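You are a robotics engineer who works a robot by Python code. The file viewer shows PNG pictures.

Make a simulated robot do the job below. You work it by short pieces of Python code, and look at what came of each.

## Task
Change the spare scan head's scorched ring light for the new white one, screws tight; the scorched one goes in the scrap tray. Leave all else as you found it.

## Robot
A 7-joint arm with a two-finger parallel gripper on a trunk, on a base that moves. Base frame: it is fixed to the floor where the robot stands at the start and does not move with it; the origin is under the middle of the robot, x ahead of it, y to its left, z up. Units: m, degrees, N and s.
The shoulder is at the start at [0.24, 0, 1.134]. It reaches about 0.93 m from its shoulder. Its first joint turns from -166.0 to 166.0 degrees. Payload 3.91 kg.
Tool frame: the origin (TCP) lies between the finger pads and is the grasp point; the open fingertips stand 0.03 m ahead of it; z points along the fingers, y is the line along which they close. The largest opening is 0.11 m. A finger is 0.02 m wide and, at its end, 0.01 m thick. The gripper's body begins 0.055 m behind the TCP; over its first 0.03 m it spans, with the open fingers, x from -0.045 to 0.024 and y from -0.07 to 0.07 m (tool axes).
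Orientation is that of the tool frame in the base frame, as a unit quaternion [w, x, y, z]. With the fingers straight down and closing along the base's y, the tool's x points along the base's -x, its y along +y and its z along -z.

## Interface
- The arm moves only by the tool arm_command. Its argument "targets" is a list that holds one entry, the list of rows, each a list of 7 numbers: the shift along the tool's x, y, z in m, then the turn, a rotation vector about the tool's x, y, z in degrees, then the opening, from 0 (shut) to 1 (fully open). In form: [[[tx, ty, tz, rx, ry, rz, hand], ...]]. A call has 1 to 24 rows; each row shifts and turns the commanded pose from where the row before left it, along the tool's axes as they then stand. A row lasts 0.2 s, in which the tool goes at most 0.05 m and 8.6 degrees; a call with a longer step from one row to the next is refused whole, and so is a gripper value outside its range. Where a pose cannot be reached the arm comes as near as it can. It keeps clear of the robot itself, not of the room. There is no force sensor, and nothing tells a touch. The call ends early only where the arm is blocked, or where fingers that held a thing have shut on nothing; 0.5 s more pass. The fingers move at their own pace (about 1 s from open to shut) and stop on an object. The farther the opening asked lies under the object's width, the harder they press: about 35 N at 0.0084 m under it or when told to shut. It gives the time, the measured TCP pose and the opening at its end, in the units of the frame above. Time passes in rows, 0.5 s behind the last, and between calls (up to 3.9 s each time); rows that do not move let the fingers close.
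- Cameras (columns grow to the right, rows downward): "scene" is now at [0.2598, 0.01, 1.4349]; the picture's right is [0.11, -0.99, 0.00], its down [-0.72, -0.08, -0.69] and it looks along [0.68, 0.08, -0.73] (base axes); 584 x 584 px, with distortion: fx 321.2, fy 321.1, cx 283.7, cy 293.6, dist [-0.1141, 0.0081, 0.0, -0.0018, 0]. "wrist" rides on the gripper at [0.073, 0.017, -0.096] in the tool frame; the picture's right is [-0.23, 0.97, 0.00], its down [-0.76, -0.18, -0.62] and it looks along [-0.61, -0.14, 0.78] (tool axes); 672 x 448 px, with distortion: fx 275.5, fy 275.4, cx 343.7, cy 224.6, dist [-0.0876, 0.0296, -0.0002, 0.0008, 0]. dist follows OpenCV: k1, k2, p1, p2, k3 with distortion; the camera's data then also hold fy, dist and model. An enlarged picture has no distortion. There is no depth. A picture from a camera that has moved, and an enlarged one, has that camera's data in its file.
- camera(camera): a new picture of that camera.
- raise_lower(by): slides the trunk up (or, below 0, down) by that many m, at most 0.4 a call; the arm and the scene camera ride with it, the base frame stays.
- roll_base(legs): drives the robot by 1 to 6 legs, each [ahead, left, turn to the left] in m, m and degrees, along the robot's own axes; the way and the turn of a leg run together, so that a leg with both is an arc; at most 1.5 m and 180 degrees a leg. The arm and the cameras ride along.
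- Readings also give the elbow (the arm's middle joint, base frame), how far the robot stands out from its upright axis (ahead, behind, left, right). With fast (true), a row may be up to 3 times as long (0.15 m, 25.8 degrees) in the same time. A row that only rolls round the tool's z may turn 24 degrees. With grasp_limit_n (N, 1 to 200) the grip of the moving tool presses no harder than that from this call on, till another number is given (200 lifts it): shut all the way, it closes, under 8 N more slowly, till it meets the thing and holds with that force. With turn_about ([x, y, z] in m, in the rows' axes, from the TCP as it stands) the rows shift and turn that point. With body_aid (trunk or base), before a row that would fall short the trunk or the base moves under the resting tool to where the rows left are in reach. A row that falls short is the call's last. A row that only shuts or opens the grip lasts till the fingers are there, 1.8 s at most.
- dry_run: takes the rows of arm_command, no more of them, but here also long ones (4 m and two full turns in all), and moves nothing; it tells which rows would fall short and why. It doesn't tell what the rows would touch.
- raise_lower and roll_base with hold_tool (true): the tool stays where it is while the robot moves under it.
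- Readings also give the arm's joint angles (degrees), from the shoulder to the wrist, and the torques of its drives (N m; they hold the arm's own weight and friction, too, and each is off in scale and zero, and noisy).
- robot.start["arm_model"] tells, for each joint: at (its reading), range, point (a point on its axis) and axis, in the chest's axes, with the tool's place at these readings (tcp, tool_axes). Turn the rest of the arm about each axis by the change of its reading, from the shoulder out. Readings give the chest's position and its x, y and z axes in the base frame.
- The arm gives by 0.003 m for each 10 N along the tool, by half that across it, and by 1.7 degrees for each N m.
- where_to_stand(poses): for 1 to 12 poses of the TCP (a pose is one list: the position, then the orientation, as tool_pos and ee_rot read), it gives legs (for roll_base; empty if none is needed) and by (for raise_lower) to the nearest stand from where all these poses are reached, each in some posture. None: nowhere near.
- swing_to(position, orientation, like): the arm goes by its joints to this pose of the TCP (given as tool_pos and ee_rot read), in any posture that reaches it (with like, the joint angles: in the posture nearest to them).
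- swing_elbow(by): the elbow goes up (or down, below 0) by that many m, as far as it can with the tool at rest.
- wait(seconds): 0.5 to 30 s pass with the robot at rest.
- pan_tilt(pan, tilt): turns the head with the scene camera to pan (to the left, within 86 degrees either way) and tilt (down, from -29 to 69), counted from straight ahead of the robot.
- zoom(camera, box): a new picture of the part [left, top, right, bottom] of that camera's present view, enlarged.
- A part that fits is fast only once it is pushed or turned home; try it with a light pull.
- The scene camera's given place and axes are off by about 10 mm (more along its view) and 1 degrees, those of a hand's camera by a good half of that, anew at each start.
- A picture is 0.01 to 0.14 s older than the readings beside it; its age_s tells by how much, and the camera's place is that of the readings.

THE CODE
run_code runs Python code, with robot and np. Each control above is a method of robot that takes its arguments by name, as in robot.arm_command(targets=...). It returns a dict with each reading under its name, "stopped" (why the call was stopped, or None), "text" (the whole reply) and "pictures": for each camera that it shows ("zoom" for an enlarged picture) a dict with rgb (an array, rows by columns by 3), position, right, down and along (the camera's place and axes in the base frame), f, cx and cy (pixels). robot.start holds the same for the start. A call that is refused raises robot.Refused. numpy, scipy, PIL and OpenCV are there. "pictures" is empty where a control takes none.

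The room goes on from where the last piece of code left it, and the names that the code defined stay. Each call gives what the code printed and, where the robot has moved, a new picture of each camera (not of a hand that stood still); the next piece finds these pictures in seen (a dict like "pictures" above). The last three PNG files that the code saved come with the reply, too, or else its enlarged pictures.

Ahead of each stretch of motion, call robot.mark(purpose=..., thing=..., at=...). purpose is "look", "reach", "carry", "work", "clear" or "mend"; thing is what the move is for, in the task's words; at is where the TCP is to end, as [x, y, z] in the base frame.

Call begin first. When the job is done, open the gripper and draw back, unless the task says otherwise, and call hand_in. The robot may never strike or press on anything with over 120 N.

Request:
begin()

```text
The code runs in /workdir/runs/start0.
clock: 0.0
tool_pos: [0.4038, 0.2582, 1.1318]
ee_rot: [0.0, 0.0, 1.0, 0.001]
width: 0.1099
joint angles: [5.5, 94.6, -55.0, 130.3, -62.1, 112.6, -48.1]
joint torques: [0.55, 10.24, 5.95, -1.91, 0.04, -0.13, -0.02]
elbow: [0.5981, -0.0056, 1.1809]
trunk travel left (down, up): [-0.649, 0.033]
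robot x, y, heading: [0.0025, 0.0036, 0.1]
stands out: [0.669, 0.34, 0.34, 0.34]
chest position: [0.1398, -0.0001, 1.1337]
chest axes: [[1.0, 0.0, 0.0], [0.0, 1.0, 0.0], [0.0, 0.0, 1.0]]
head pan, tilt: [6.3, 46.6]
at 0 s; pictures: scene, wrist
```

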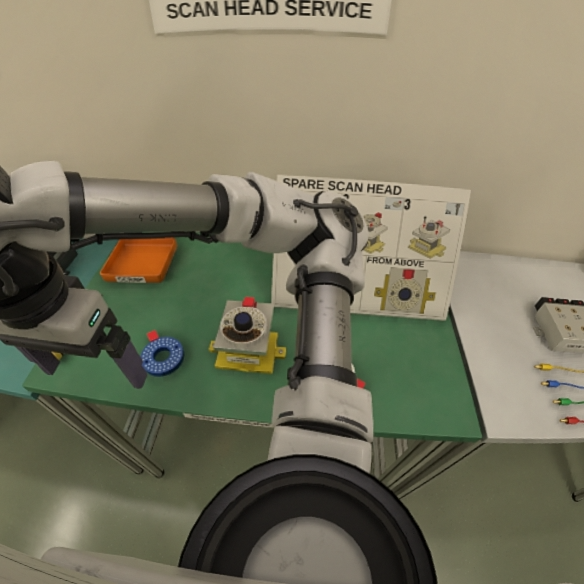

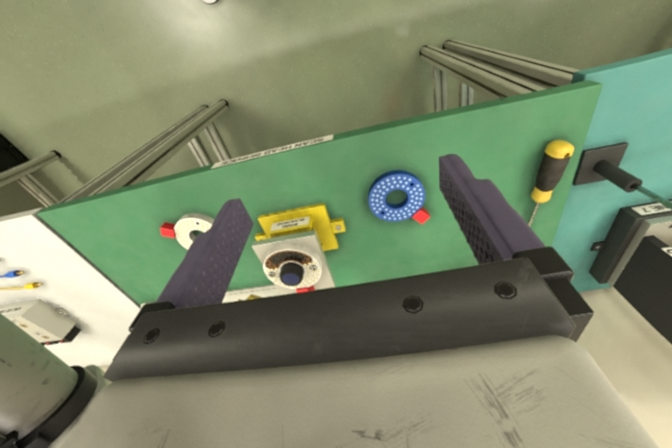

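```python
from PIL import Image
import json
print({k:v for k,v in robot.start.items() if k not in('pictures','text')})
def sv(p,n): Image.fromarray(p['rgb']).save(n)
def zm(cam,box,n=None):
    r=robot.zoom(camera=cam,box=box); p=r['pictures']['zoom']
    if n: sv(p,n)
    return p
a=zm('scene',[270,165,480,330],'a.png')
b=zm('scene',[195,285,295,385],'b.png')
c=zm('wrist',[240,195,350,305],'c.png')
print({k:v for k,v in a.items() if k!='rgb'},a['rgb'].shape)
```

```text
{'stopped': None, 'clock': 0.0, 'tool_pos': [0.4038, 0.2582, 1.1318], 'ee_rot': [0.0, 0.0, 1.0, 0.001], 'width': 0.1099, 'joint angles': [5.5, 94.6, -55.0, 130.3, -62.1, 112.6, -48.1], 'joint torques': [0.55, 10.24, 5.95, -1.91, 0.04, -0.13, -0.02], 'elbow': [0.5981, -0.0056, 1.1809], 'trunk travel left (down, up)': [-0.649, 0.033], 'robot x, y, heading': [0.0025, 0.0036, 0.1], 'stands out': [0.669, 0.34, 0.34, 0.34], 'chest position': [0.1398, -0.0001, 1.1337], 'chest axes': [[1.0, 0.0, 0.0], [0.0, 1.0, 0.0], [0.0, 0.0, 1.0]], 'head pan, tilt': [6.3, 46.6], 'arm_model': {'at': [5.51, 94.62, -54.98, 130.27, -62.15, 112.6, -48.07], 'range': [[-164.0, 164.0], [-66.0, 124.0], [-147.0, 147.0], [2.0, 147.0], [-164.0, 164.0], [-115.0, 115.0], [-172.0, 172.0]], 'point': [[0.1, 0.0, 0.1], [0.1, 0.0, 0.0], [0.2072, -0.0103, 0.0087], [0.4583, -0.0055, 0.0492], [0.4148, 0.0897, 0.1087], [0.2639, 0.258, 0.2028], [0.2639, 0.258, 0.1328]], 'axis': [[0.0, 0.0, -1.0], [-0.096, -0.9954, 0.0], [0.9921, -0.0957, 0.0805], [-0.1207, -0.5649, 0.8162], [-0.6164, 0.6872, 0.3844], [-0.7444, -0.6677, 0.0001], [-0.0002, 0.0001, -1.0]], 'slides': [False, False, False, False, False, False, False], 'tcp': [0.2638, 0.258, -0.0022], 'tool_axes': [[-1.0, 0.0006, 0.0002], [0.0006, 1.0, 0.0001], [-0.0002, 0.0001, -1.0]]}}
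{'position': array([0.2598, 0.01  , 1.4349]), 'right': array([ 0.1099, -0.9939,  0.    ]), 'down': array([-0.7217, -0.0798, -0.6876]), 'along': array([ 0.6834,  0.0756, -0.7261]), 'f': 832.3, 'cx': 35.9, 'cy': 421.4, 'age_s': 0.114} (584, 584, 3)
at 0 s; pictures: a.png, b.png, c.png
```

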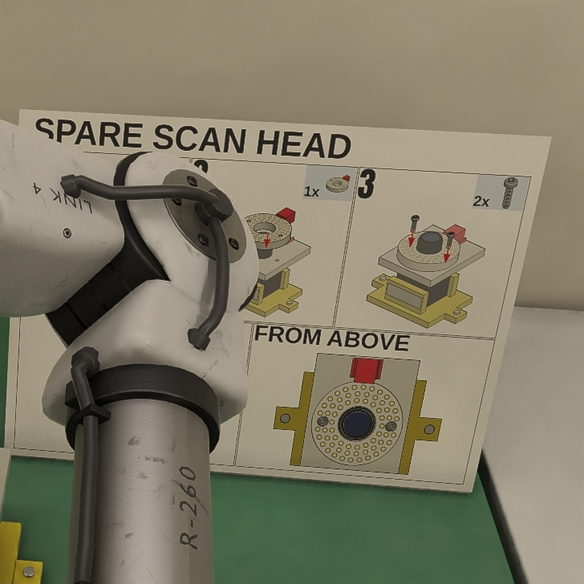

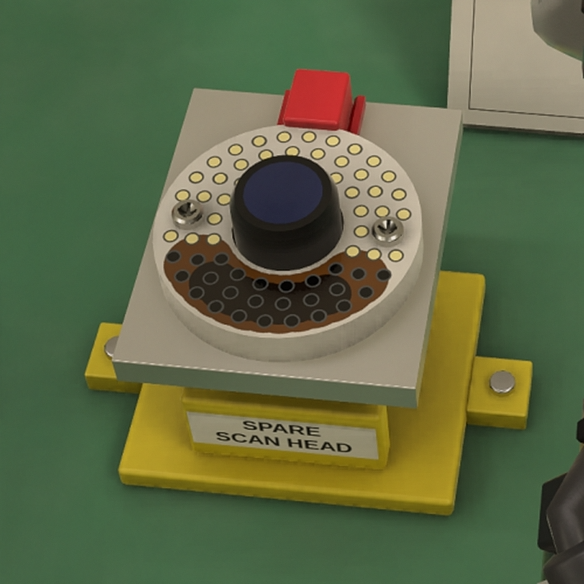

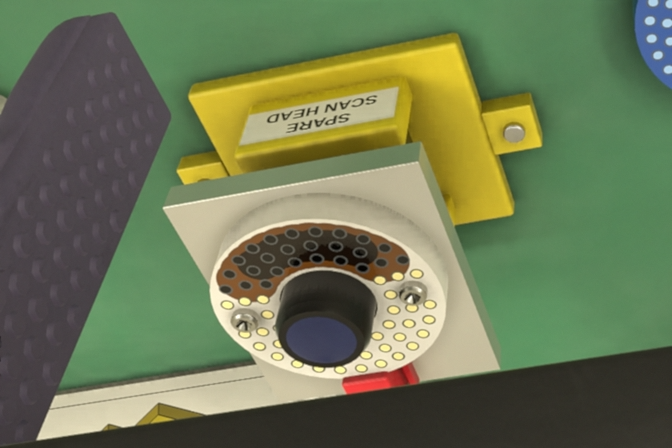

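```python
a=zm('wrist',[490,120,610,240],'a.png')
b=zm('wrist',[145,195,235,265],'b.png')
c=zm('scene',[85,215,195,305],'c.png')
```

```text
at 0 s; pictures: a.png, b.png, c.png
```

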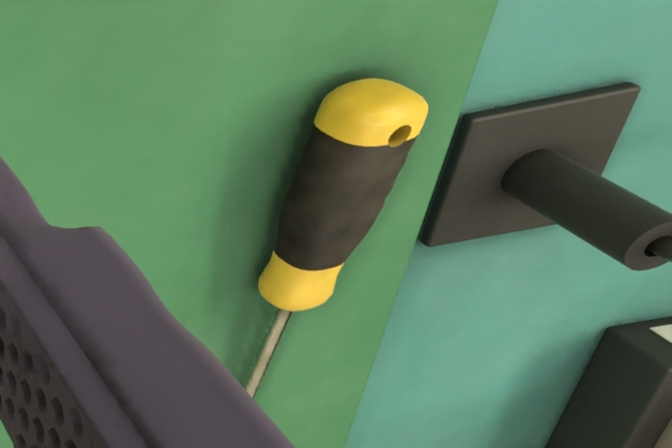

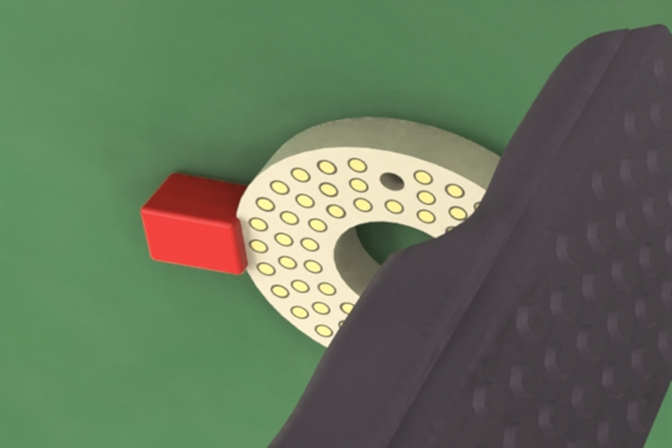

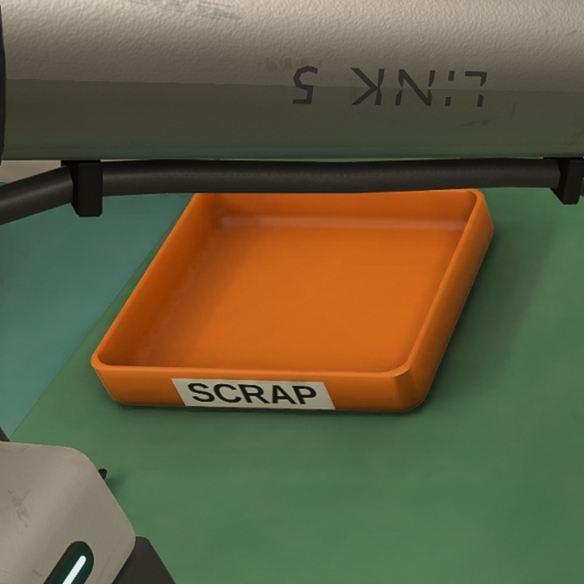

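```python
a=zm('wrist',[262,250,322,290],'a.png')
b=zm('scene',[218,300,272,354],'b.png')
c=zm('wrist',[355,160,445,230],'c.png')
```

```text
at 0 s; pictures: a.png, b.png, c.png
```

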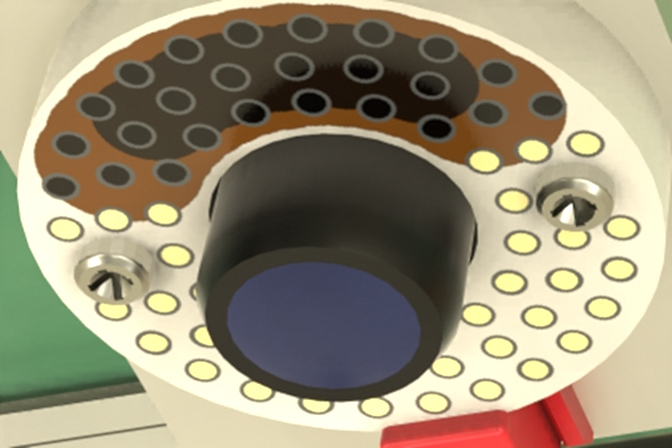

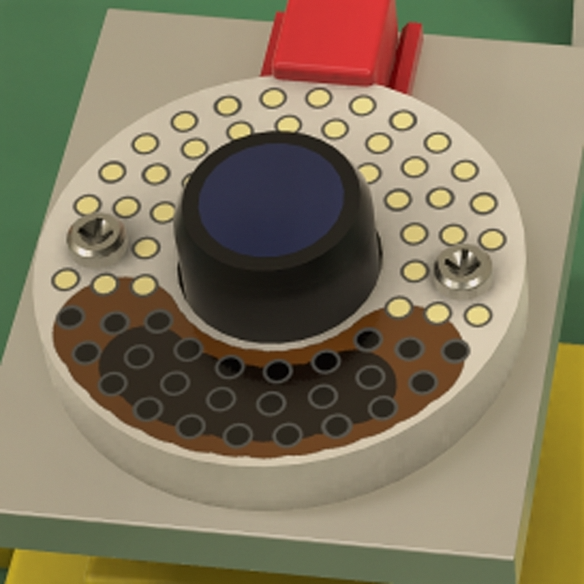

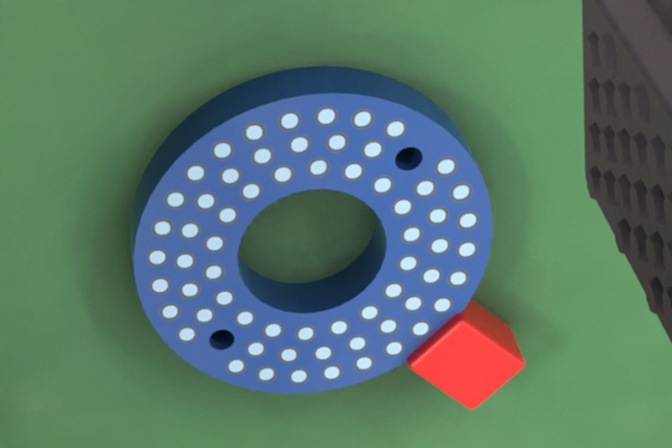

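```python
import cv2
from scipy.spatial.transform import Rotation as Rot
np.set_printoptions(precision=4,suppress=True,linewidth=150)
def ray(p,u,v):
    fx=p['f']; fy=p.get('fy',fx)
    if 'dist' in p and p['dist'] is not None:
        K=np.array([[fx,0,p['cx']],[0,fy,p['cy']],[0,0,1.]])
        x,y=cv2.undistortPoints(np.array([[[u,v]]],float),K,np.array(p['dist'],float))[0,0]
    else: x=(u-p['cx'])/fx; y=(v-p['cy'])/fy
    d=np.array(p['right'])*x+np.array(p['down'])*y+np.array(p['along'])
    return np.array(p['position'],float),d/np.linalg.norm(d)
def tri(rays):
    A=np.zeros((3,3));b=np.zeros(3)
    for o,d in rays:
        M=np.eye(3)-np.outer(d,d);A+=M;b+=M@o
    X=np.linalg.solve(A,b)
    return X,[float(np.linalg.norm(np.cross(X-o,d))) for o,d in rays]
def onz(p,u,v,z):
    o,d=ray(p,u,v);return o+d*(z-o[2])/d[2]
def proj(p,X):
    X=np.array(X,float)-np.array(p['position'])
    c=np.array([X@np.array(p['right']),X@np.array(p['down']),X@np.array(p['along'])])
    fx=p['f']; fy=p.get('fy',fx)
    K=np.array([[fx,0,p['cx']],[0,fy,p['cy']],[0,0,1.]])
    d=np.array(p['dist'],float) if p.get('dist') is not None else np.zeros(5)
    return cv2.projectPoints(c[None],np.zeros(3),np.zeros(3),K,d)[0][0,0]
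S0=robot.start['pictures']['scene'];W0=robot.start['pictures']['wrist']
print({k:v for k,v in W0.items() if k!='rgb'})
print({k:v for k,v in S0.items() if k!='rgb'})
zW0,zS0=a,b
print('left screw',tri([ray(a,575,207),ray(b,95,233)]))
print('right screw',tri([ray(a,111,283),ray(b,463,266)]))
print('lens',tri([ray(a,323,325),ray(b,271,199)]))
print('blue',tri([ray(W0,397,199),ray(S0,162,355)]))
print('table corner',tri([ray(W0,601,84),ray(S0,23,386)]))
print('table corner R',tri([ray(W0,36,212),ray(S0,483,438)]))
```

```text
{'position': array([0.3302, 0.274 , 1.2267]), 'right': array([0.2269, 0.9739, 0.0008]), 'down': array([ 0.7622, -0.1782,  0.6223]), 'along': array([ 0.6062, -0.1407, -0.7828]), 'f': 275.5, 'cx': 343.7, 'cy': 224.6, 'fy': 275.4, 'dist': array([-0.0876,  0.0296, -0.0002,  0.0008,  0.    ]), 'model': 'radial', 'age_s': 0.104}
{'position': array([0.2598, 0.01  , 1.4349]), 'right': array([ 0.1099, -0.9939,  0.    ]), 'down': array([-0.7217, -0.0798, -0.6876]), 'along': array([ 0.6834,  0.0756, -0.7261]), 'f': 321.2, 'cx': 283.7, 'cy': 293.6, 'fy': 321.1, 'dist': array([-0.1141,  0.0081,  0.    , -0.0018,  0.    ]), 'model': 'radial', 'age_s': 0.114}
left screw (array([0.6258, 0.1607, 0.9472]), [0.0055214991683405394, 0.00552149916834059])
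right screw (array([0.6254, 0.0929, 0.9476]), [0.0054282410794976605, 0.0054282410794977394])
lens (array([0.6255, 0.1266, 0.9618]), [0.005635154430103587, 0.005635154430103466])
blue (array([0.5876, 0.3034, 0.8616]), [0.004928591580457502, 0.004928591580457445])
table corner (array([0.4679, 0.5692, 0.8704]), [0.004686855155469087, 0.004686855155469156])
table corner R (array([ 0.4777, -0.3407,  0.8441]), [0.007358784539367818, 0.0073587845393677615])
at 0 s; pictures: none, as the robot has not moved
```

```python
a=zm('wrist',[490,120,610,240],'a.png')
for z in (0.85,0.86):
    print('butt',onz(a,378,82,z+0.017),'neck',onz(a,287,305,z+0.015),'shaft',onz(a,250,395,z+0.012))
    print('edge',onz(W0,601,84,z),onz(W0,340,139,z),onz(W0,36,212,z))
    print('edge S',onz(S0,23,386,z),onz(S0,483,438,z))
    print('left edge',onz(a,497,0,z),onz(a,346,445,z))
    print('stand',onz(a,462,115,z),onz(a,420,243,z),onz(a,640,85,z),onz(a,535,180,z+0.005))
b=zm('scene',[0,230,170,400],'b.png')
c=zm('wrist',[480,60,672,330],'c.png')
```

```text
butt [0.5322 0.5395 0.867 ] neck [0.635  0.5293 0.865 ] shaft [0.6895 0.5254 0.862 ]
edge [0.4705 0.5849 0.85  ] [0.4705 0.2362 0.85  ] [ 0.4678 -0.3269  0.85  ]
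edge S [0.4806 0.5908 0.85  ] [ 0.4834 -0.3389  0.85  ]
left edge [0.5176 0.5871 0.85  ] [0.7487 0.589  0.85  ]
stand [0.5645 0.5891 0.85  ] [0.6256 0.5903 0.85  ] [0.5668 0.6541 0.85  ] [0.5996 0.624  0.855 ]
butt [0.5266 0.5321 0.877 ] neck [0.6266 0.5223 0.875 ] shaft [0.6797 0.5185 0.872 ]
edge [0.4668 0.5766 0.86  ] [0.4668 0.2372 0.86  ] [ 0.4641 -0.311   0.86  ]
edge S [0.4768 0.5809 0.86  ] [ 0.4795 -0.333   0.86  ]
left edge [0.5126 0.5788 0.86  ] [0.7376 0.5807 0.86  ]
stand [0.5582 0.5807 0.86  ] [0.6178 0.5819 0.86  ] [0.5606 0.644  0.86  ] [0.5924 0.6146 0.865 ]
at 0 s; pictures: a.png, b.png, c.png
```

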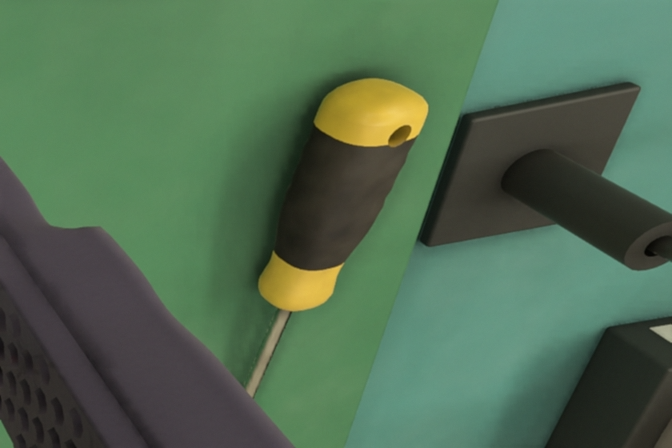

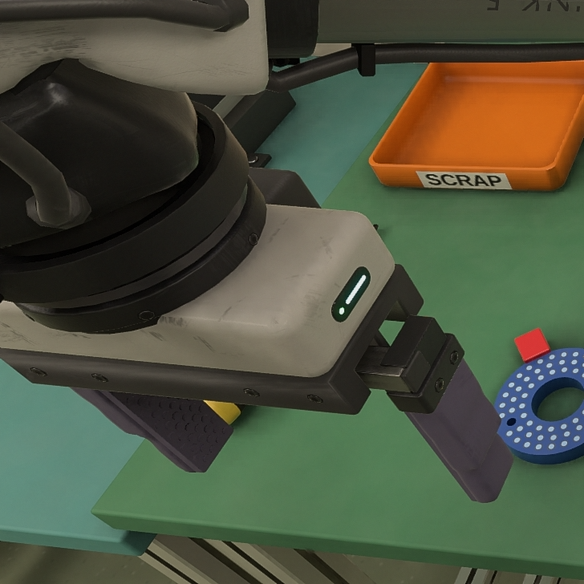

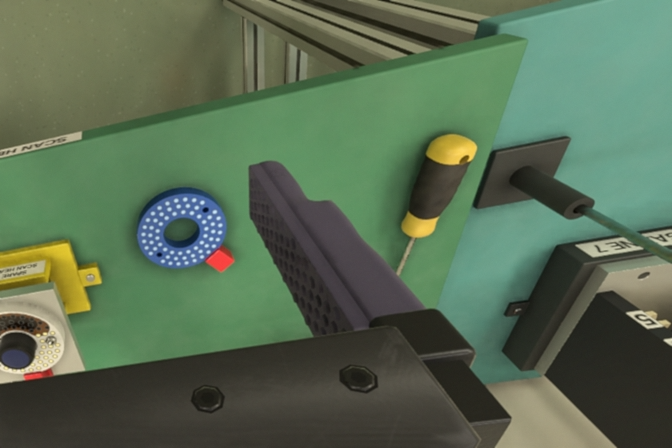

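```python
AM=robot.start['arm_model']
def q2R(q): return Rot.from_quat([q[1],q[2],q[3],q[0]]).as_matrix()
def R2q(R):
    x,y,z,w=Rot.from_matrix(R).as_quat(); return [float(w),float(x),float(y),float(z)]
def rv(v): return Rot.from_rotvec(np.radians(np.array(v,float))).as_matrix()
def fk(q,chest=np.array([0.1398,-0.0001,1.1337])):
    R=np.eye(3);t=np.zeros(3);pts=[]
    for i in range(7):
        p=np.array(AM['point'][i]);ax=np.array(AM['axis'][i]);ax=ax/np.linalg.norm(ax)
        pts.append(R@p+t+chest)
        Ri=rv(ax*(q[i]-AM['at'][i]))
        t=R@(p-Ri@p)+t;R=R@Ri
    return R@np.array(AM['tcp'])+t+chest,R@np.array(AM['tool_axes']).T,pts
ST={'r':robot.start}
def cur():
    r=ST['r'];return np.array(r['tool_pos'],float),q2R(r['ee_rot'])
def show(r):
    for k in ('stopped','clock','tool_pos','ee_rot','width','joint angles','joint torques','elbow','chest position'):
        if k in r: print(k,r[k],end='; ')
    print()
def rows_from(poses,p0,R0):
    rows=[]
    for p,R,g in poses:
        rows.append([*map(float,R0.T@(p-p0)),*map(float,np.degrees(Rot.from_matrix(R0.T@R).as_rotvec())),float(g)])
        p0,R0=p,R
    return rows
def interp(p0,R0,p1,R1,g,ds=0.045,da=8.2,n=None):
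    p0=np.array(p0,float);p1=np.array(p1,float)
    w=Rot.from_matrix(R0.T@R1).as_rotvec()
    n=max(n or 1,int(np.ceil(np.linalg.norm(p1-p0)/ds)),int(np.ceil(np.degrees(np.linalg.norm(w))/da)))
    return [(p0+(p1-p0)*k/n,R0@Rot.from_rotvec(w*k/n).as_matrix(),g) for k in range(1,n+1)]
RD=np.diag([-1.,1,-1])
def Rpitch(tilt,yaw=0): # tool z pitched 'tilt' deg below the horizontal, camera below/behind
    return rv([0,0,yaw])@rv([0,-(90-tilt),0])@RD
p0,R0=cur()
poses=[(np.array([0.43,0.545,1.0]),Rpitch(80,-5),0.6),(np.array([0.48,0.545,0.885]),Rpitch(10,-5),0.6),(np.array([0.555,0.537,0.87]),Rpitch(10,-5),0.6)]
r=robot.dry_run(targets=[rows_from(poses,p0,R0)]);print(r)
print('sign',onz(S0,272,305,0.85),onz(S0,447,320,0.85))
for x in (0.75,0.8,0.85):
    o,d=ray(S0,278,175);print(o+d*(x-o[0])/d[0])
print('tray',onz(S0,100,274,0.875),onz(S0,161,276,0.875),onz(S0,176,238,0.875))
print('white',onz(W0,197,236,0.865))
```

```text
{'stopped': None, 'text': 'every row is in reach', 'every row is in reach': '', 'pictures': {}}
sign [0.7693 0.0949 0.85  ] [ 0.7666 -0.3289  0.85  ]
[0.75   0.0734 1.194 ]
[0.8    0.0799 1.1694]
[0.85   0.0864 1.1448]
tray [0.8045 0.5601 0.875 ] [0.8141 0.389  0.875 ] [0.9749 0.4058 0.875 ]
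white [ 0.5762 -0.0511  0.865 ]
at 0 s; pictures: scene, wrist
```

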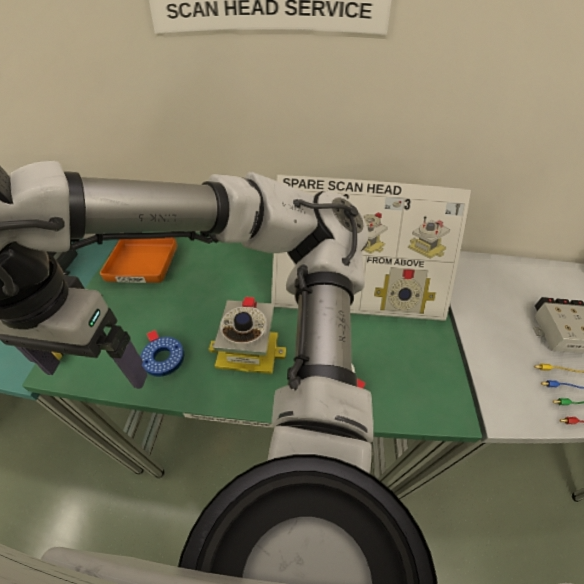

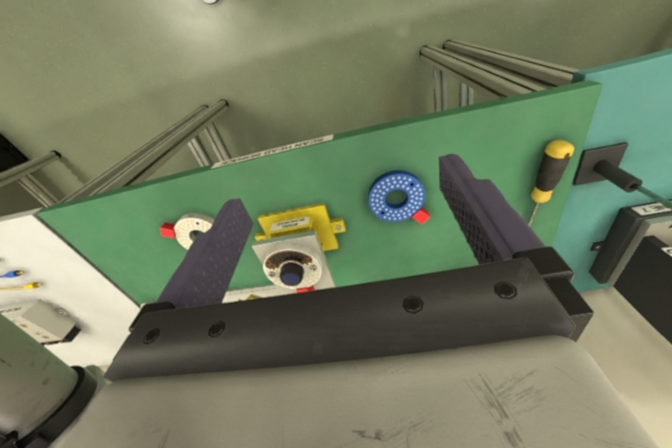

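```python
CMD={'p':cur()[0],'R':cur()[1],'g':1.0}
LOG=[]
def go(poses,**kw):
    r=None
    for i in range(0,len(poses),24):
        ch=poses[i:i+24]
        r=robot.arm_command(targets=[rows_from(ch,CMD['p'],CMD['R'])],**kw)
        ST['r']=r;CMD['p'],CMD['R'],CMD['g']=ch[-1]
        LOG.append({k:v for k,v in r.items() if k!='pictures'})
        if r['stopped']:
            print('STOPPED',r['text']);CMD['p'],CMD['R']=cur();break
    show(r)
    p,R=cur();print('err mm',(p-CMD['p'])*1000,'deg',np.degrees(Rot.from_matrix(R@CMD['R'].T).as_rotvec()))
    return r
def path(*wps,ds=0.045,da=8.2):
    p,R=CMD['p'],CMD['R'];out=[]
    for w in wps:
        out+=interp(p,R,w[0],w[1],w[2],ds=(w[3] if len(w)>3 else ds),da=da);p,R=np.array(w[0],float),w[1]
    return out
T=[0.44,0.545,0.99]
robot.mark(purpose='reach',thing='screwdriver',at=T)
r=go(path((T,Rpitch(60,-5),0.7)))
print(r['text'])
```

```text
stopped None; clock 2.1; tool_pos [0.4411, 0.5437, 0.9898]; ee_rot [0.258, 0.044, 0.965, -0.013]; width 0.077; joint angles [-36.5, 106.4, -102.2, 89.2, -96.6, 97.3, -51.9]; joint torques [0.77, 15.95, 8.07, -1.21, -0.49, 0.12, 0.02]; elbow [0.4992, 0.2348, 1.2281]; chest position [0.1399, -0.0004, 1.1339]; 
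err mm [ 1.1 -1.3 -0.2] deg [-0.1311  0.069  -0.2579]
clock: 2.1
tool_pos: [0.4411, 0.5437, 0.9898]
ee_rot: [0.258, 0.044, 0.965, -0.013]
width: 0.077
joint angles: [-36.5, 106.4, -102.2, 89.2, -96.6, 97.3, -51.9]
joint torques: [0.77, 15.95, 8.07, -1.21, -0.49, 0.12, 0.02]
elbow: [0.4992, 0.2348, 1.2281]
joints allow a turn about the tool's z of: [230.0, -120.0]
trunk travel left (down, up): [-0.649, 0.033]
robot x, y, heading: [0.0025, 0.0036, 0.1]
stands out: [0.575, 0.34, 0.605, 0.34]
chest position: [0.1399, -0.0004, 1.1339]
chest axes: [[1.0, -0.0001, -0.0001], [0.0001, 1.0, 0.0003], [0.0001, -0.0003, 1.0]]
head pan, tilt: [6.3, 46.6]
at 2 s; pictures: scene, wrist
```

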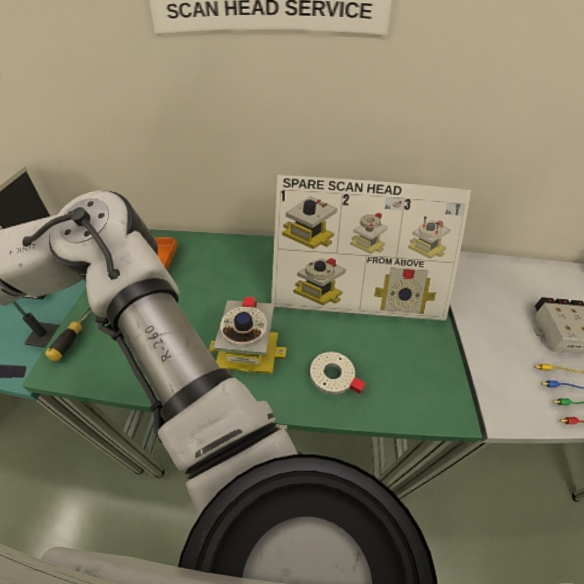

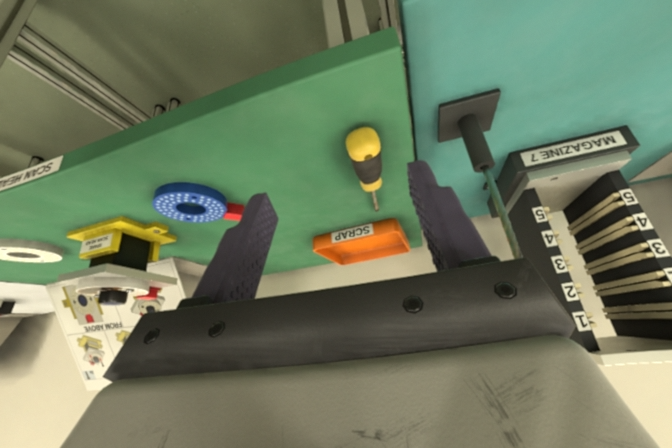

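```python
S1,W1=seen['scene'],seen['wrist'];P1=cur()
a=zm('scene',[270,170,370,270],'a.png')
b=zm('scene',[340,180,470,310],'b.png')
c=zm('scene',[275,240,360,325],'c.png')
```

```text
at 2 s; pictures: a.png, b.png, c.png
```

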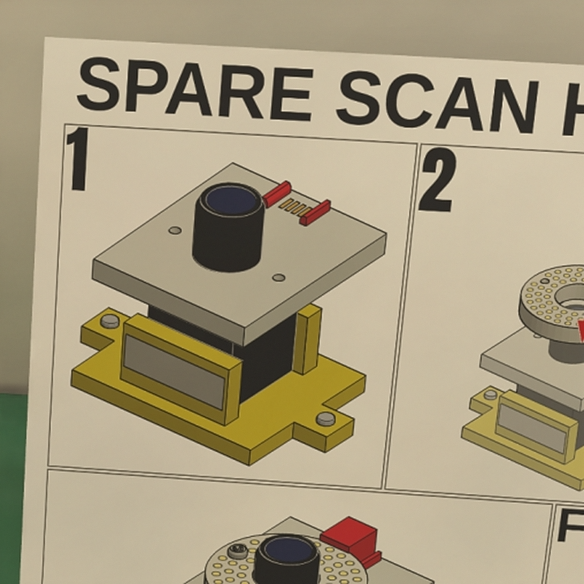

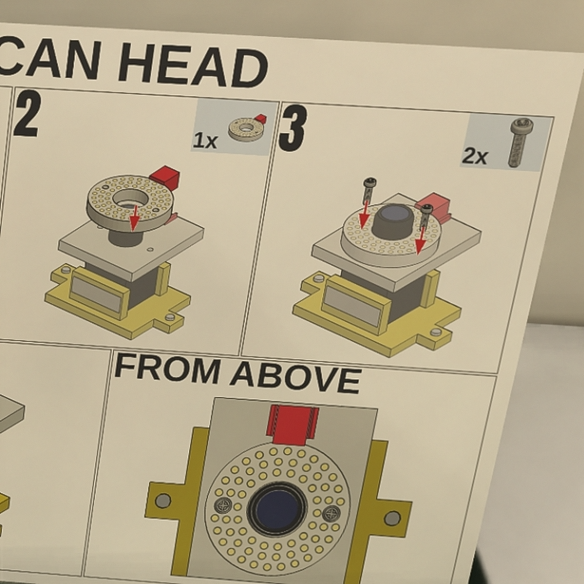

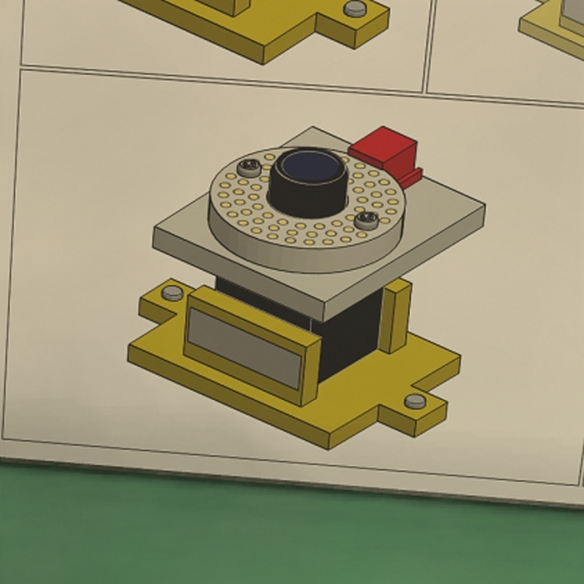

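```python
zsd_s=zm('scene',[15,285,115,385],'a.png')
zsd_w=zm('wrist',[300,115,450,215],'b.png')
zwh_s=zm('scene',[302,338,372,408],'c.png')
```

```text
at 2 s; pictures: a.png, b.png, c.png
```

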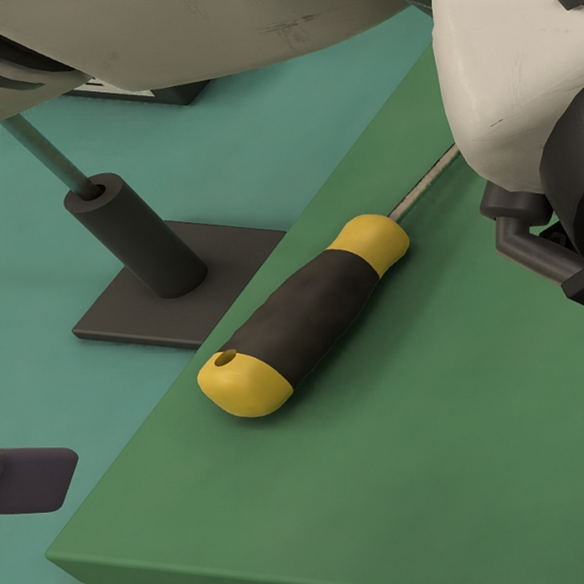

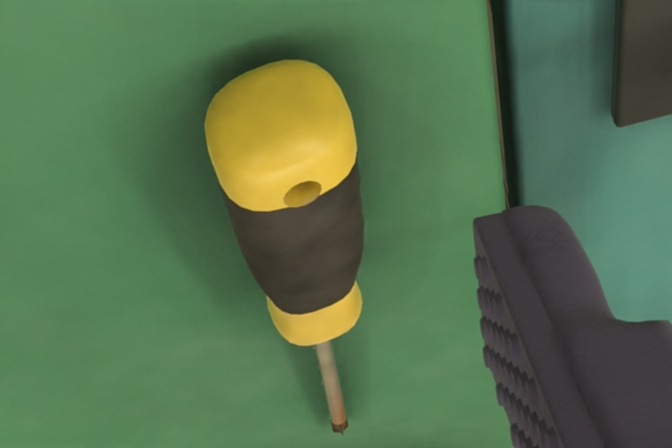

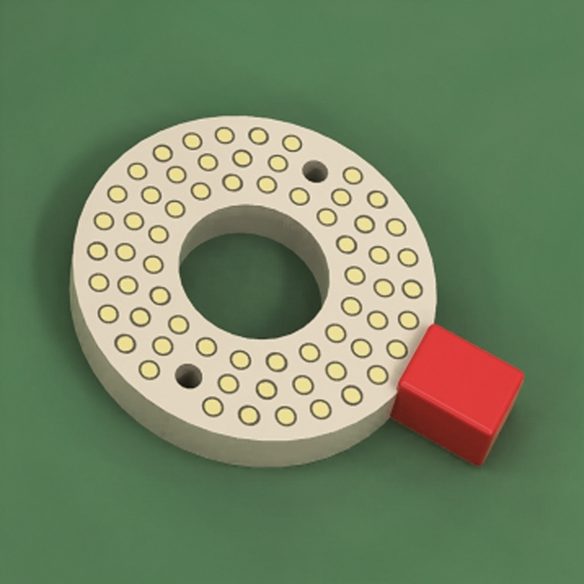

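```python
z1=zm('wrist',[145,165,265,245],'a.png')
z2=zm('wrist',[350,15,530,175],'b.png')
z3=zm('wrist',[50,205,190,320],'c.png')
```

```text
at 2 s; pictures: a.png, b.png, c.png
```

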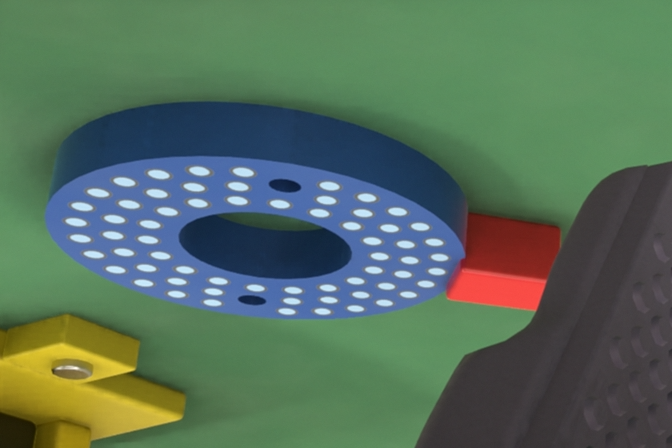

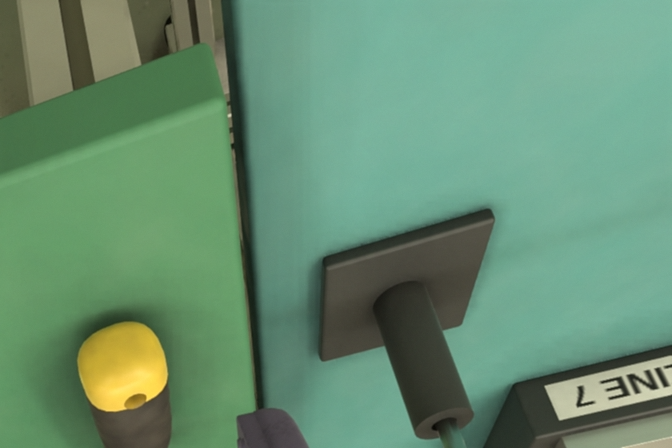

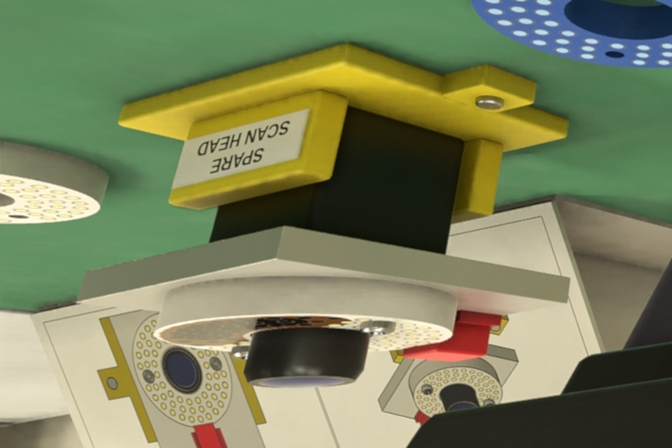

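```python
from scipy.optimize import least_squares
def rezoom(cam,box,base):
    z=zm(cam,box);d={k:z[k] for k in('f','cx','cy')}
    for k in('position','right','down','along'): d[k]=base[k]
    return d
w0_blue=rezoom('wrist',[355,160,445,230],W0);w0_sd=rezoom('wrist',[490,120,610,240],W0);w0_head=rezoom('wrist',[240,195,350,305],W0)
w0_wh=rezoom('wrist',[145,195,235,265],W0);w0_big=rezoom('wrist',[480,60,672,330],W0)
s_head=rezoom('scene',[195,285,295,385],S0);s_big=rezoom('scene',[0,230,170,400],S0)
OBS=[]
def ob(name,cam,view,p,u,v,s=1.0): OBS.append((name,cam,view,{k:x for k,x in p.items() if k!='rgb'},u,v,s))
ob('bh1','w','W0',w0_blue,408,158);ob('bh1','w','W1',z1,285,186);ob('bh1','s','S0',s_big,511,422)
ob('bh2','w','W0',w0_blue,222,340);ob('bh2','w','W1',z1,252,300)
ob('sdhole','w','W0',w0_sd,400,135);ob('sdhole','w','W1',zsd_w,302,194);ob('sdhole','s','S0',zsd_s,225,358)
ob('st1','w','W0',w0_sd,462,117,2);ob('st1','w','W1',z2,326,264,2);ob('st2','w','W0',w0_sd,639,87,2);ob('st2','w','W1',z2,494,216,2);ob('st2','s','S0',zsd_s,73,331,2)
ob('tc','w','W0',w0_big,527,42,2);ob('tc','w','W1',z2,224,96,2);ob('tc','s','S0',zsd_s,46,553,2)
ob('pl1','w','W0',w0_head,420,161);ob('pl1','w','W1',z3,278,259);ob('pl1','s','S0',s_head,113,361)
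ob('pl2','w','W0',w0_head,165,208);ob('pl2','w','W1',z3,77,302);ob('pl2','s','S0',s_head,416,389)
ob('pl3','w','W1',z3,568,302);ob('pl3','s','S0',s_head,194,88)
ob('scL','w','W0',zW0,575,209);ob('scL','s','S0',zS0,95,233)
ob('scR','w','W0',zW0,110,284);ob('scR','s','S0',zS0,463,265)
ob('lens','w','W0',zW0,323,325);ob('lens','s','S0',zS0,271,199);ob('lens','w','W1',z3,304,381,2)
ob('wh1','w','W0',w0_wh,392,181);ob('wh1','s','S0',zwh_s,188,376)
CAL={'s':np.zeros(6),'w':np.zeros(6)};VIEW={}
def corr(p,cam,c=None,view=None):
    c=(CAL[cam] if c is None else c)+(VIEW.get(view,0) if view else 0)
    A=np.array([p['right'],p['down'],p['along']],float).T
    U,_,Vt=np.linalg.svd(A);A=U@Vt
    B=A@rv(c[3:]);q=dict(p);q['position']=np.array(p['position'])+A@c[:3]
    q['right'],q['down'],q['along']=B.T;return q
def BA(verbose=True):
    global PTS
    names=sorted({o[0] for o in OBS});views=sorted({o[2] for o in OBS})
    X0=[tri([ray(o[3],o[4],o[5]) for o in OBS if o[0]==n])[0] for n in names]
    pre=[]
    for n,cam,vw,p,u,v,s in OBS:
        A=np.array([p['right'],p['down'],p['along']],float).T;U,_,Vt=np.linalg.svd(A);A=U@Vt
        d=ray(p,u,v)[1];pre.append((names.index(n),cam,views.index(vw),A,np.array(p['position']),A.T@d,s*1.2/p['f']))
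    sig={'s':np.array([.006,.006,.01,.6,.6,.6]),'w':np.array([.0035,.0035,.006,.35,.35,.35])};sv_=np.array([.0004]*3+[.06]*3)
    def f(x):
        c={'s':x[:6],'w':x[6:12]};V=x[12:12+6*len(views)].reshape(-1,6);X=x[12+6*len(views):].reshape(-1,3)
        r=[]
        for i,cam,j,A,o,dc,s in pre:
            cc=c[cam]+V[j];e=X[i]-o-A@cc[:3];e=e/np.linalg.norm(e)
            r.append((e-A@rv(cc[3:])@dc)/s)
        return np.concatenate(r+[c['s']/sig['s'],c['w']/sig['w'],(V/sv_).ravel()])
    x0=np.concatenate([np.zeros(12+6*len(views)),np.ravel(X0)])
    R=least_squares(f,x0,x_scale='jac',loss='soft_l1');x=R.x
    CAL['s'],CAL['w']=x[:6],x[6:12]
    for j,vw in enumerate(views): VIEW[vw]=x[12+6*j:18+6*j]
    PTS=dict(zip(names,x[12+6*len(views):].reshape(-1,3)))
    sd=np.sqrt(np.diag(np.linalg.pinv(R.jac.T@R.jac)))
    if verbose:
        print(CAL,'\nsd',sd[:12])
        for i,n in enumerate(names): print(n,PTS[n],sd[12+6*len(views)+3*i:][:3])
        print('res',[(o[0],o[2],round(float(np.linalg.norm(R.fun[3*k:3*k+3])),1)) for k,o in enumerate(OBS) if np.linalg.norm(R.fun[3*k:3*k+3])>1.2])
BA()
def C(p,cam,view=None): return corr(p,cam,view=view)
print('shaft root',tri([ray(C(w0_sd,'w','W0'),285,309),ray(C(zsd_s,'s','S0'),390,219)]))
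a=zm('wrist',[230,140,480,300],'a.png')
```

```text
{'s': array([ 0.0003,  0.004 , -0.0088, -0.344 ,  0.0723,  0.1671]), 'w': array([ 0.    ,  0.0013, -0.0079, -0.1269,  0.0363,  0.0823])} 
sd [0.0036 0.0043 0.0048 0.4381 0.2525 0.2914 0.0031 0.0033 0.0036 0.3144 0.1843 0.2846]
bh1 [0.56   0.3292 0.8652] [0.0036 0.0034 0.0034]
bh2 [0.6039 0.2773 0.8654] [0.0035 0.0034 0.0036]
lens [0.6187 0.126  0.9657] [0.003  0.0034 0.004 ]
pl1 [0.5701 0.1759 0.9325] [0.0031 0.0033 0.0039]
pl2 [0.5702 0.0765 0.9324] [0.0031 0.0035 0.0042]
pl3 [0.6892 0.1763 0.933 ] [0.0031 0.0036 0.004 ]
scL [0.6189 0.1601 0.9516] [0.003  0.0034 0.004 ]
scR [0.6187 0.0922 0.9516] [0.003  0.0035 0.0041]
sdhole [0.5496 0.5485 0.883 ] [0.0044 0.0034 0.0029]
st1 [0.5984 0.6377 0.8038] [0.006  0.0039 0.0043]
st2 [0.5972 0.7066 0.8069] [0.006  0.0042 0.0039]
tc [0.4721 0.5957 0.8473] [0.0049 0.0035 0.0035]
wh1 [ 0.5524 -0.0393  0.8649] [0.0035 0.004  0.0049]
res []
shaft root (array([0.636 , 0.5313, 0.871 ]), [0.0002550261402414937, 0.0002550261402414117])
at 2 s; pictures: a.png
```

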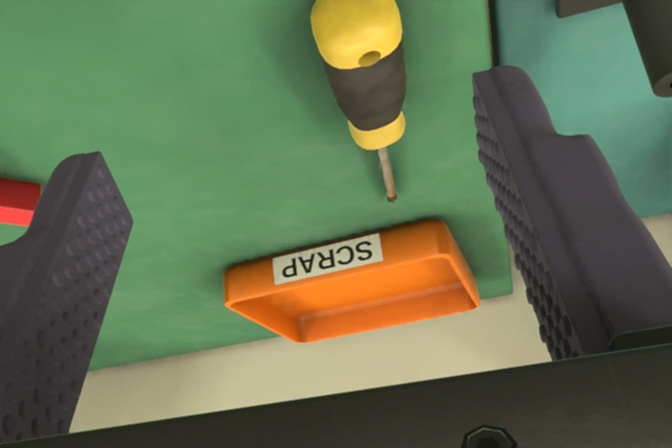

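```python
def draw(p,pts,n,cam=None,view=None,col=(255,0,0),lines=None):
    q=C(p,cam,view) if cam else p
    im=p['rgb'].copy()
    for X in pts:
        u,v=proj(q,X)
        if abs(u)<5000 and abs(v)<5000: cv2.drawMarker(im,(int(round(u)),int(round(v))),col,cv2.MARKER_CROSS,9,1)
    for L in (lines or []):
        uv=np.array([proj(q,X) for X in L]);cv2.polylines(im,[np.round(uv*16).astype(np.int32)],False,(0,255,255),1,cv2.LINE_AA,4)
    Image.fromarray(im).save(n)
p,R=cur();w=0.077
ft=[p+R@np.array([x,s*(w/2+t),z]) for s in(-1,1) for x in(-.01,.01) for t,z in((0,.03),(.01,.03),(0,0))]
fa=zm('wrist',[200,180,320,260]);fb=zm('wrist',[385,150,505,230]);fc=zm('scene',[0,345,50,395])
draw(fa,ft,'a.png','w');draw(fb,ft,'b.png','w');draw(fc,ft,'c.png','s')
```

```text
at 2 s; pictures: a.png, b.png, c.png
```

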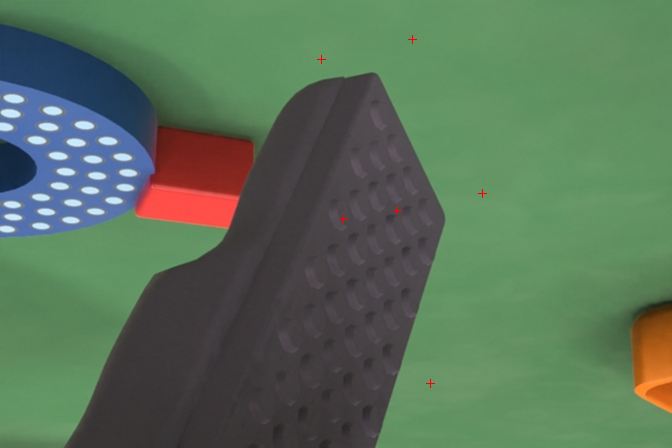

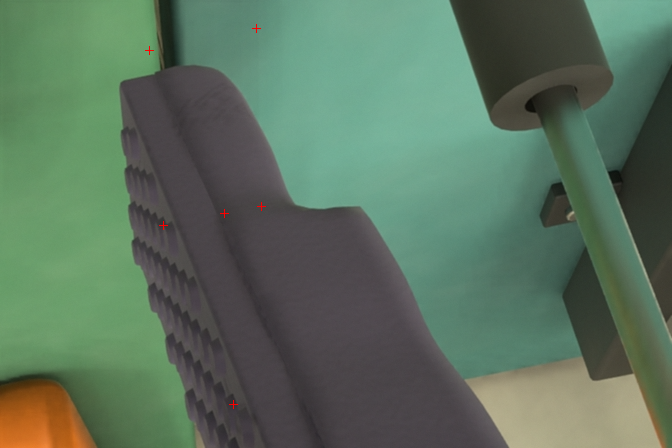

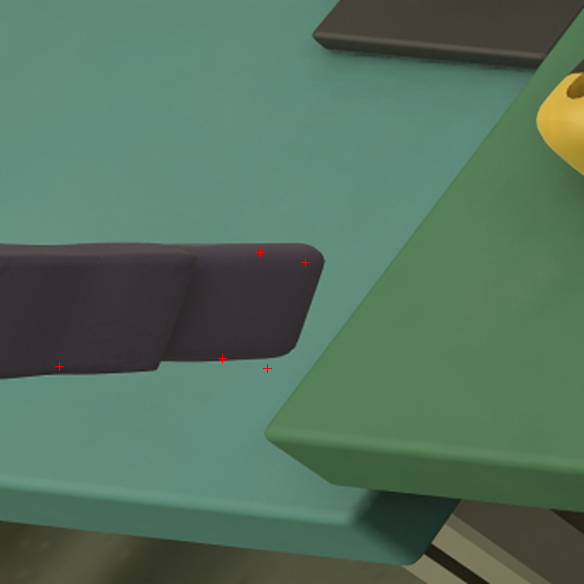

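```python
TOBS=[] # (cam,view,pic,u,v,s,(p,R),fn(extra)->tool point)
EX0={'a':(.0098,.0007),'d':(.0005,.0007),'zt':(.03,.001),'th':(.009,.001)};EX={k:v[0] for k,v in EX0.items()}
def tob(cam,view,p,u,v,pose,fn,s=1.): TOBS.append((cam,view,{k:x for k,x in p.items() if k!='rgb'},u,v,s,pose,fn))
def fc_(sx,sy,w,out=0): return lambda e:np.array([sx*e['a'],sy*(w/2+(e['th'] if out else e['d'])),e['zt']])
P0=(np.array(robot.start['tool_pos']),q2R(robot.start['ee_rot']))
tob('w','W1',fa,376,72,P1,fc_(1,-1,.077),2);tob('w','W1',fa,445,219,P1,fc_(-1,-1,.077),2);tob('w','W1',fb,120,81,P1,fc_(1,1,.077),2)
tob('w','W0',w0_head,112,12,P0,fc_(1,-1,.11),2);tob('w','W0',w0_head,171,118,P0,fc_(-1,-1,.11),2);tob('w','W0',w0_big,249,166,P0,fc_(1,1,.11),2)
tob('s','S0',fc,327,255,P1,fc_(-1,-1,.077,1),3);tob('s','S0',fc,292,356,P1,fc_(1,-1,.077,1),3)
def camA(p):
    A=np.array([p['right'],p['down'],p['along']],float).T;U,_,Vt=np.linalg.svd(A);return U@Vt
def BA(verbose=True):
    global PTS
    names=sorted({o[0] for o in OBS});views=sorted({o[2] for o in OBS}|{o[1] for o in TOBS})
    X0=[tri([ray(o[3],o[4],o[5]) for o in OBS if o[0]==n])[0] for n in names]
    pre=[(names.index(n),cam,views.index(vw),camA(p),np.array(p['position']),camA(p).T@ray(p,u,v)[1],s*1.2/p['f']) for n,cam,vw,p,u,v,s in OBS]
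    pret=[(cam,views.index(vw),camA(p),np.array(p['position']),camA(p).T@ray(p,u,v)[1],s*1.2/p['f'],pose,fn) for cam,vw,p,u,v,s,pose,fn in TOBS]
    sig={'s':np.array([.006,.006,.01,.6,.6,.6]),'w':np.array([.0035,.0035,.006,.35,.35,.35])};sv_=np.array([.0003]*3+[.05]*3)
    ek=list(EX0);ne=len(ek);nv=6*len(views);e0=np.array([EX0[k][0] for k in ek]);es=np.array([EX0[k][1] for k in ek])
    def f(x):
        c={'s':x[:6],'w':x[6:12]};V=x[12:12+nv].reshape(-1,6);ex=x[12+nv:12+nv+ne];X=x[12+nv+ne:].reshape(-1,3);E=dict(zip(ek,ex))
        r=[];Rc={}
        def RR(cam,j):
            if (cam,j) not in Rc: Rc[cam,j]=rv((c[cam]+V[j])[3:])
            return Rc[cam,j]
        for i,cam,j,A,o,dc,s in pre:
            cc=c[cam]+V[j];e=X[i]-o-A@cc[:3];e=e/np.linalg.norm(e)
            r.append((e-A@RR(cam,j)@dc)/s)
        for cam,j,A,o,dc,s,pose,fn in pret:
            cc=c[cam]+V[j];e=pose[0]+pose[1]@fn(E)-o-A@cc[:3];e=e/np.linalg.norm(e)
            r.append((e-A@RR(cam,j)@dc)/s)
        return np.concatenate(r+[c['s']/sig['s'],c['w']/sig['w'],(V/sv_).ravel(),(ex-e0)/es])
    x0=np.concatenate([np.zeros(12+nv),e0,np.ravel(X0)])
    R=least_squares(f,x0,x_scale='jac',loss='soft_l1',f_scale=2.);x=R.x
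    CAL['s'],CAL['w']=x[:6],x[6:12]
    for j,vw in enumerate(views): VIEW[vw]=x[12+6*j:18+6*j]
    EX.update(zip(ek,x[12+nv:12+nv+ne]))
    PTS=dict(zip(names,x[12+nv+ne:].reshape(-1,3)))
    sd=np.sqrt(np.diag(np.linalg.pinv(R.jac.T@R.jac)))
    if verbose:
        print(CAL,'\nsd',sd[:12]);print({k:(round(float(EX[k]),4),round(float(sd[12+nv+i]),4)) for i,k in enumerate(ek)})
        for i,n in enumerate(names): print(n,PTS[n],sd[12+nv+ne+3*i:][:3])
        al=[(o[0],o[2]) for o in OBS]+[('tool',o[1]) for o in TOBS]
        print('res',[(*o,round(float(np.linalg.norm(R.fun[3*k:3*k+3])),1)) for k,o in enumerate(al) if np.linalg.norm(R.fun[3*k:3*k+3])>1.5])
BA()
root,e=tri([ray(C(w0_sd,'w','W0'),285,309),ray(C(zsd_s,'s','S0'),390,219)]);print('root',root,e)
def plane(p,a,b):
    o,d1=ray(p,*a);d2=ray(p,*b)[1];n=np.cross(d1,d2);return o,n/np.linalg.norm(n)
pls=[plane(C(w0_sd,'w','W0'),(284,311),(250,393)),plane(C(zsd_s,'s','S0'),(391,218),(457,148)),plane(C(zsd_w,'w','W1'),(324,346),(339,424))]
N=np.array([n for o,n in pls]);ax=np.linalg.svd(N)[2][-1];ax*=np.sign(ax[0]);print('axis',ax,np.degrees(np.arctan2(ax[1],ax[0])),np.degrees(np.arcsin(ax[2])))
print('tip',tri([(root,ax),ray(C(zsd_w,'w','W1'),341,433)]))
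print('butt',tri([(root,ax),ray(C(zsd_s,'s','S0'),236,400)]),tri([(root,ax),ray(C(w0_sd,'w','W0'),380,85)]))
print('edge',[onz(C(W1,'w','W1'),u,v,0.85) for u,v in((401,44),(150,138))])
```

```text
{'s': array([-0.0027,  0.0043, -0.0093, -0.4871, -0.0009,  0.2117]), 'w': array([ 0.0038, -0.0012, -0.0089, -0.0727,  0.0244,  0.1279])} 
sd [0.0024 0.0031 0.0025 0.3348 0.2268 0.1589 0.0005 0.001  0.0012 0.2436 0.1449 0.1345]
{'a': (0.0097, 0.0002), 'd': (0.0008, 0.0003), 'zt': (0.0299, 0.0009), 'th': (0.0093, 0.0009)}
bh1 [0.5584 0.3339 0.8637] [0.0011 0.0007 0.0013]
bh2 [0.6024 0.2819 0.8636] [0.0012 0.0008 0.0015]
lens [0.6178 0.1301 0.9636] [0.0013 0.0009 0.0019]
pl1 [0.5689 0.1802 0.9304] [0.0011 0.0008 0.0018]
pl2 [0.569  0.0804 0.9302] [0.0013 0.001  0.0021]
pl3 [0.6881 0.1805 0.9309] [0.0014 0.0011 0.002 ]
scL [0.6179 0.1643 0.9495] [0.0013 0.0008 0.0019]
scR [0.6177 0.0961 0.9494] [0.0014 0.001  0.0021]
sdhole [0.5475 0.5528 0.8823] [0.0012 0.0005 0.0011]
st1 [0.5959 0.6414 0.8037] [0.0032 0.0018 0.0031]
st2 [0.5942 0.7097 0.8074] [0.0028 0.0024 0.0029]
tc [0.4698 0.5997 0.8475] [0.0018 0.001  0.0023]
wh1 [ 0.5511 -0.0357  0.8624] [0.0017 0.0016 0.0028]
res []
root [0.6338 0.5356 0.8704] [0.0003019959576670787, 0.00030199595766687543]
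axis [ 0.9936 -0.0972 -0.0576] -5.586923600608095 -3.3021391069238053
tip (array([0.7187, 0.5306, 0.8654]), [0.0032821223998233152, 0.0032821223998235304])
butt (array([0.5332, 0.5442, 0.875 ]), [0.0016608324666607945, 0.0016608324666611024]) (array([0.5283, 0.5454, 0.8761]), [0.0005811663314676235, 0.000581166331467679])
edge [array([0.4664, 0.5996, 0.85  ]), array([0.4687, 0.3636, 0.85  ])]
at 2 s; pictures: none, as the robot has not moved
```

```python
zsd_w2=zm('wrist',[335,165,410,215],'a.png')
cw0,cs,cw1=C(w0_sd,'w','W0'),C(zsd_s,'s','S0'),C(zsd_w,'w','W1')
def line_from(pls):
    N=np.array([n for o,n in pls]);ax=np.linalg.svd(N)[2][-1];ax*=np.sign(ax[0])
    b=np.array([n@o for o,n in pls])
    out=[]
    for x in (0.53,0.58,0.635,0.73):
        s,res,_,_=np.linalg.lstsq(N[:,1:],b-N[:,0]*x,rcond=None);out.append((x,*s.round(4),np.sqrt(res).round(4)))
    return ax,out
print(line_from([plane(cw0,(364.5,131.5),(308.5,258)),plane(cs,(255,371),(353.5,263.5)),plane(cw1,(280,130),(314,300))]))
print(line_from(pls))
# silhouettes
def mask(p):
    h=cv2.cvtColor(p['rgb'],cv2.COLOR_RGB2HSV).astype(int);r=p['rgb'].astype(int)
    return (r[...,0]>=r[...,1]-2)
for p,n in((zsd_s,'b.png'),(zsd_w,'c.png')):
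    im=p['rgb'].copy();m=mask(p).astype(np.uint8);cs_,_=cv2.findContours(m,cv2.RETR_LIST,cv2.CHAIN_APPROX_NONE);cv2.drawContours(im,cs_,-1,(255,0,0),1);Image.fromarray(im).save(n)
```

```text
(array([ 0.9935, -0.0975, -0.0593]), [(0.53, np.float64(0.5522), np.float64(0.8688), array([0.0003])), (0.58, np.float64(0.5473), np.float64(0.8658), array([0.0005])), (0.635, np.float64(0.5419), np.float64(0.8625), array([0.0008])), (0.73, np.float64(0.5326), np.float64(0.8568), array([0.0013]))])
(array([ 0.9936, -0.0972, -0.0576]), [(0.53, np.float64(0.5523), np.float64(0.8692), array([0.0032])), (0.58, np.float64(0.5474), np.float64(0.8663), array([0.0019])), (0.635, np.float64(0.5421), np.float64(0.8631), array([0.0005])), (0.73, np.float64(0.5328), np.float64(0.8576), array([0.0019]))])
at 2 s; pictures: a.png, b.png, c.png
```

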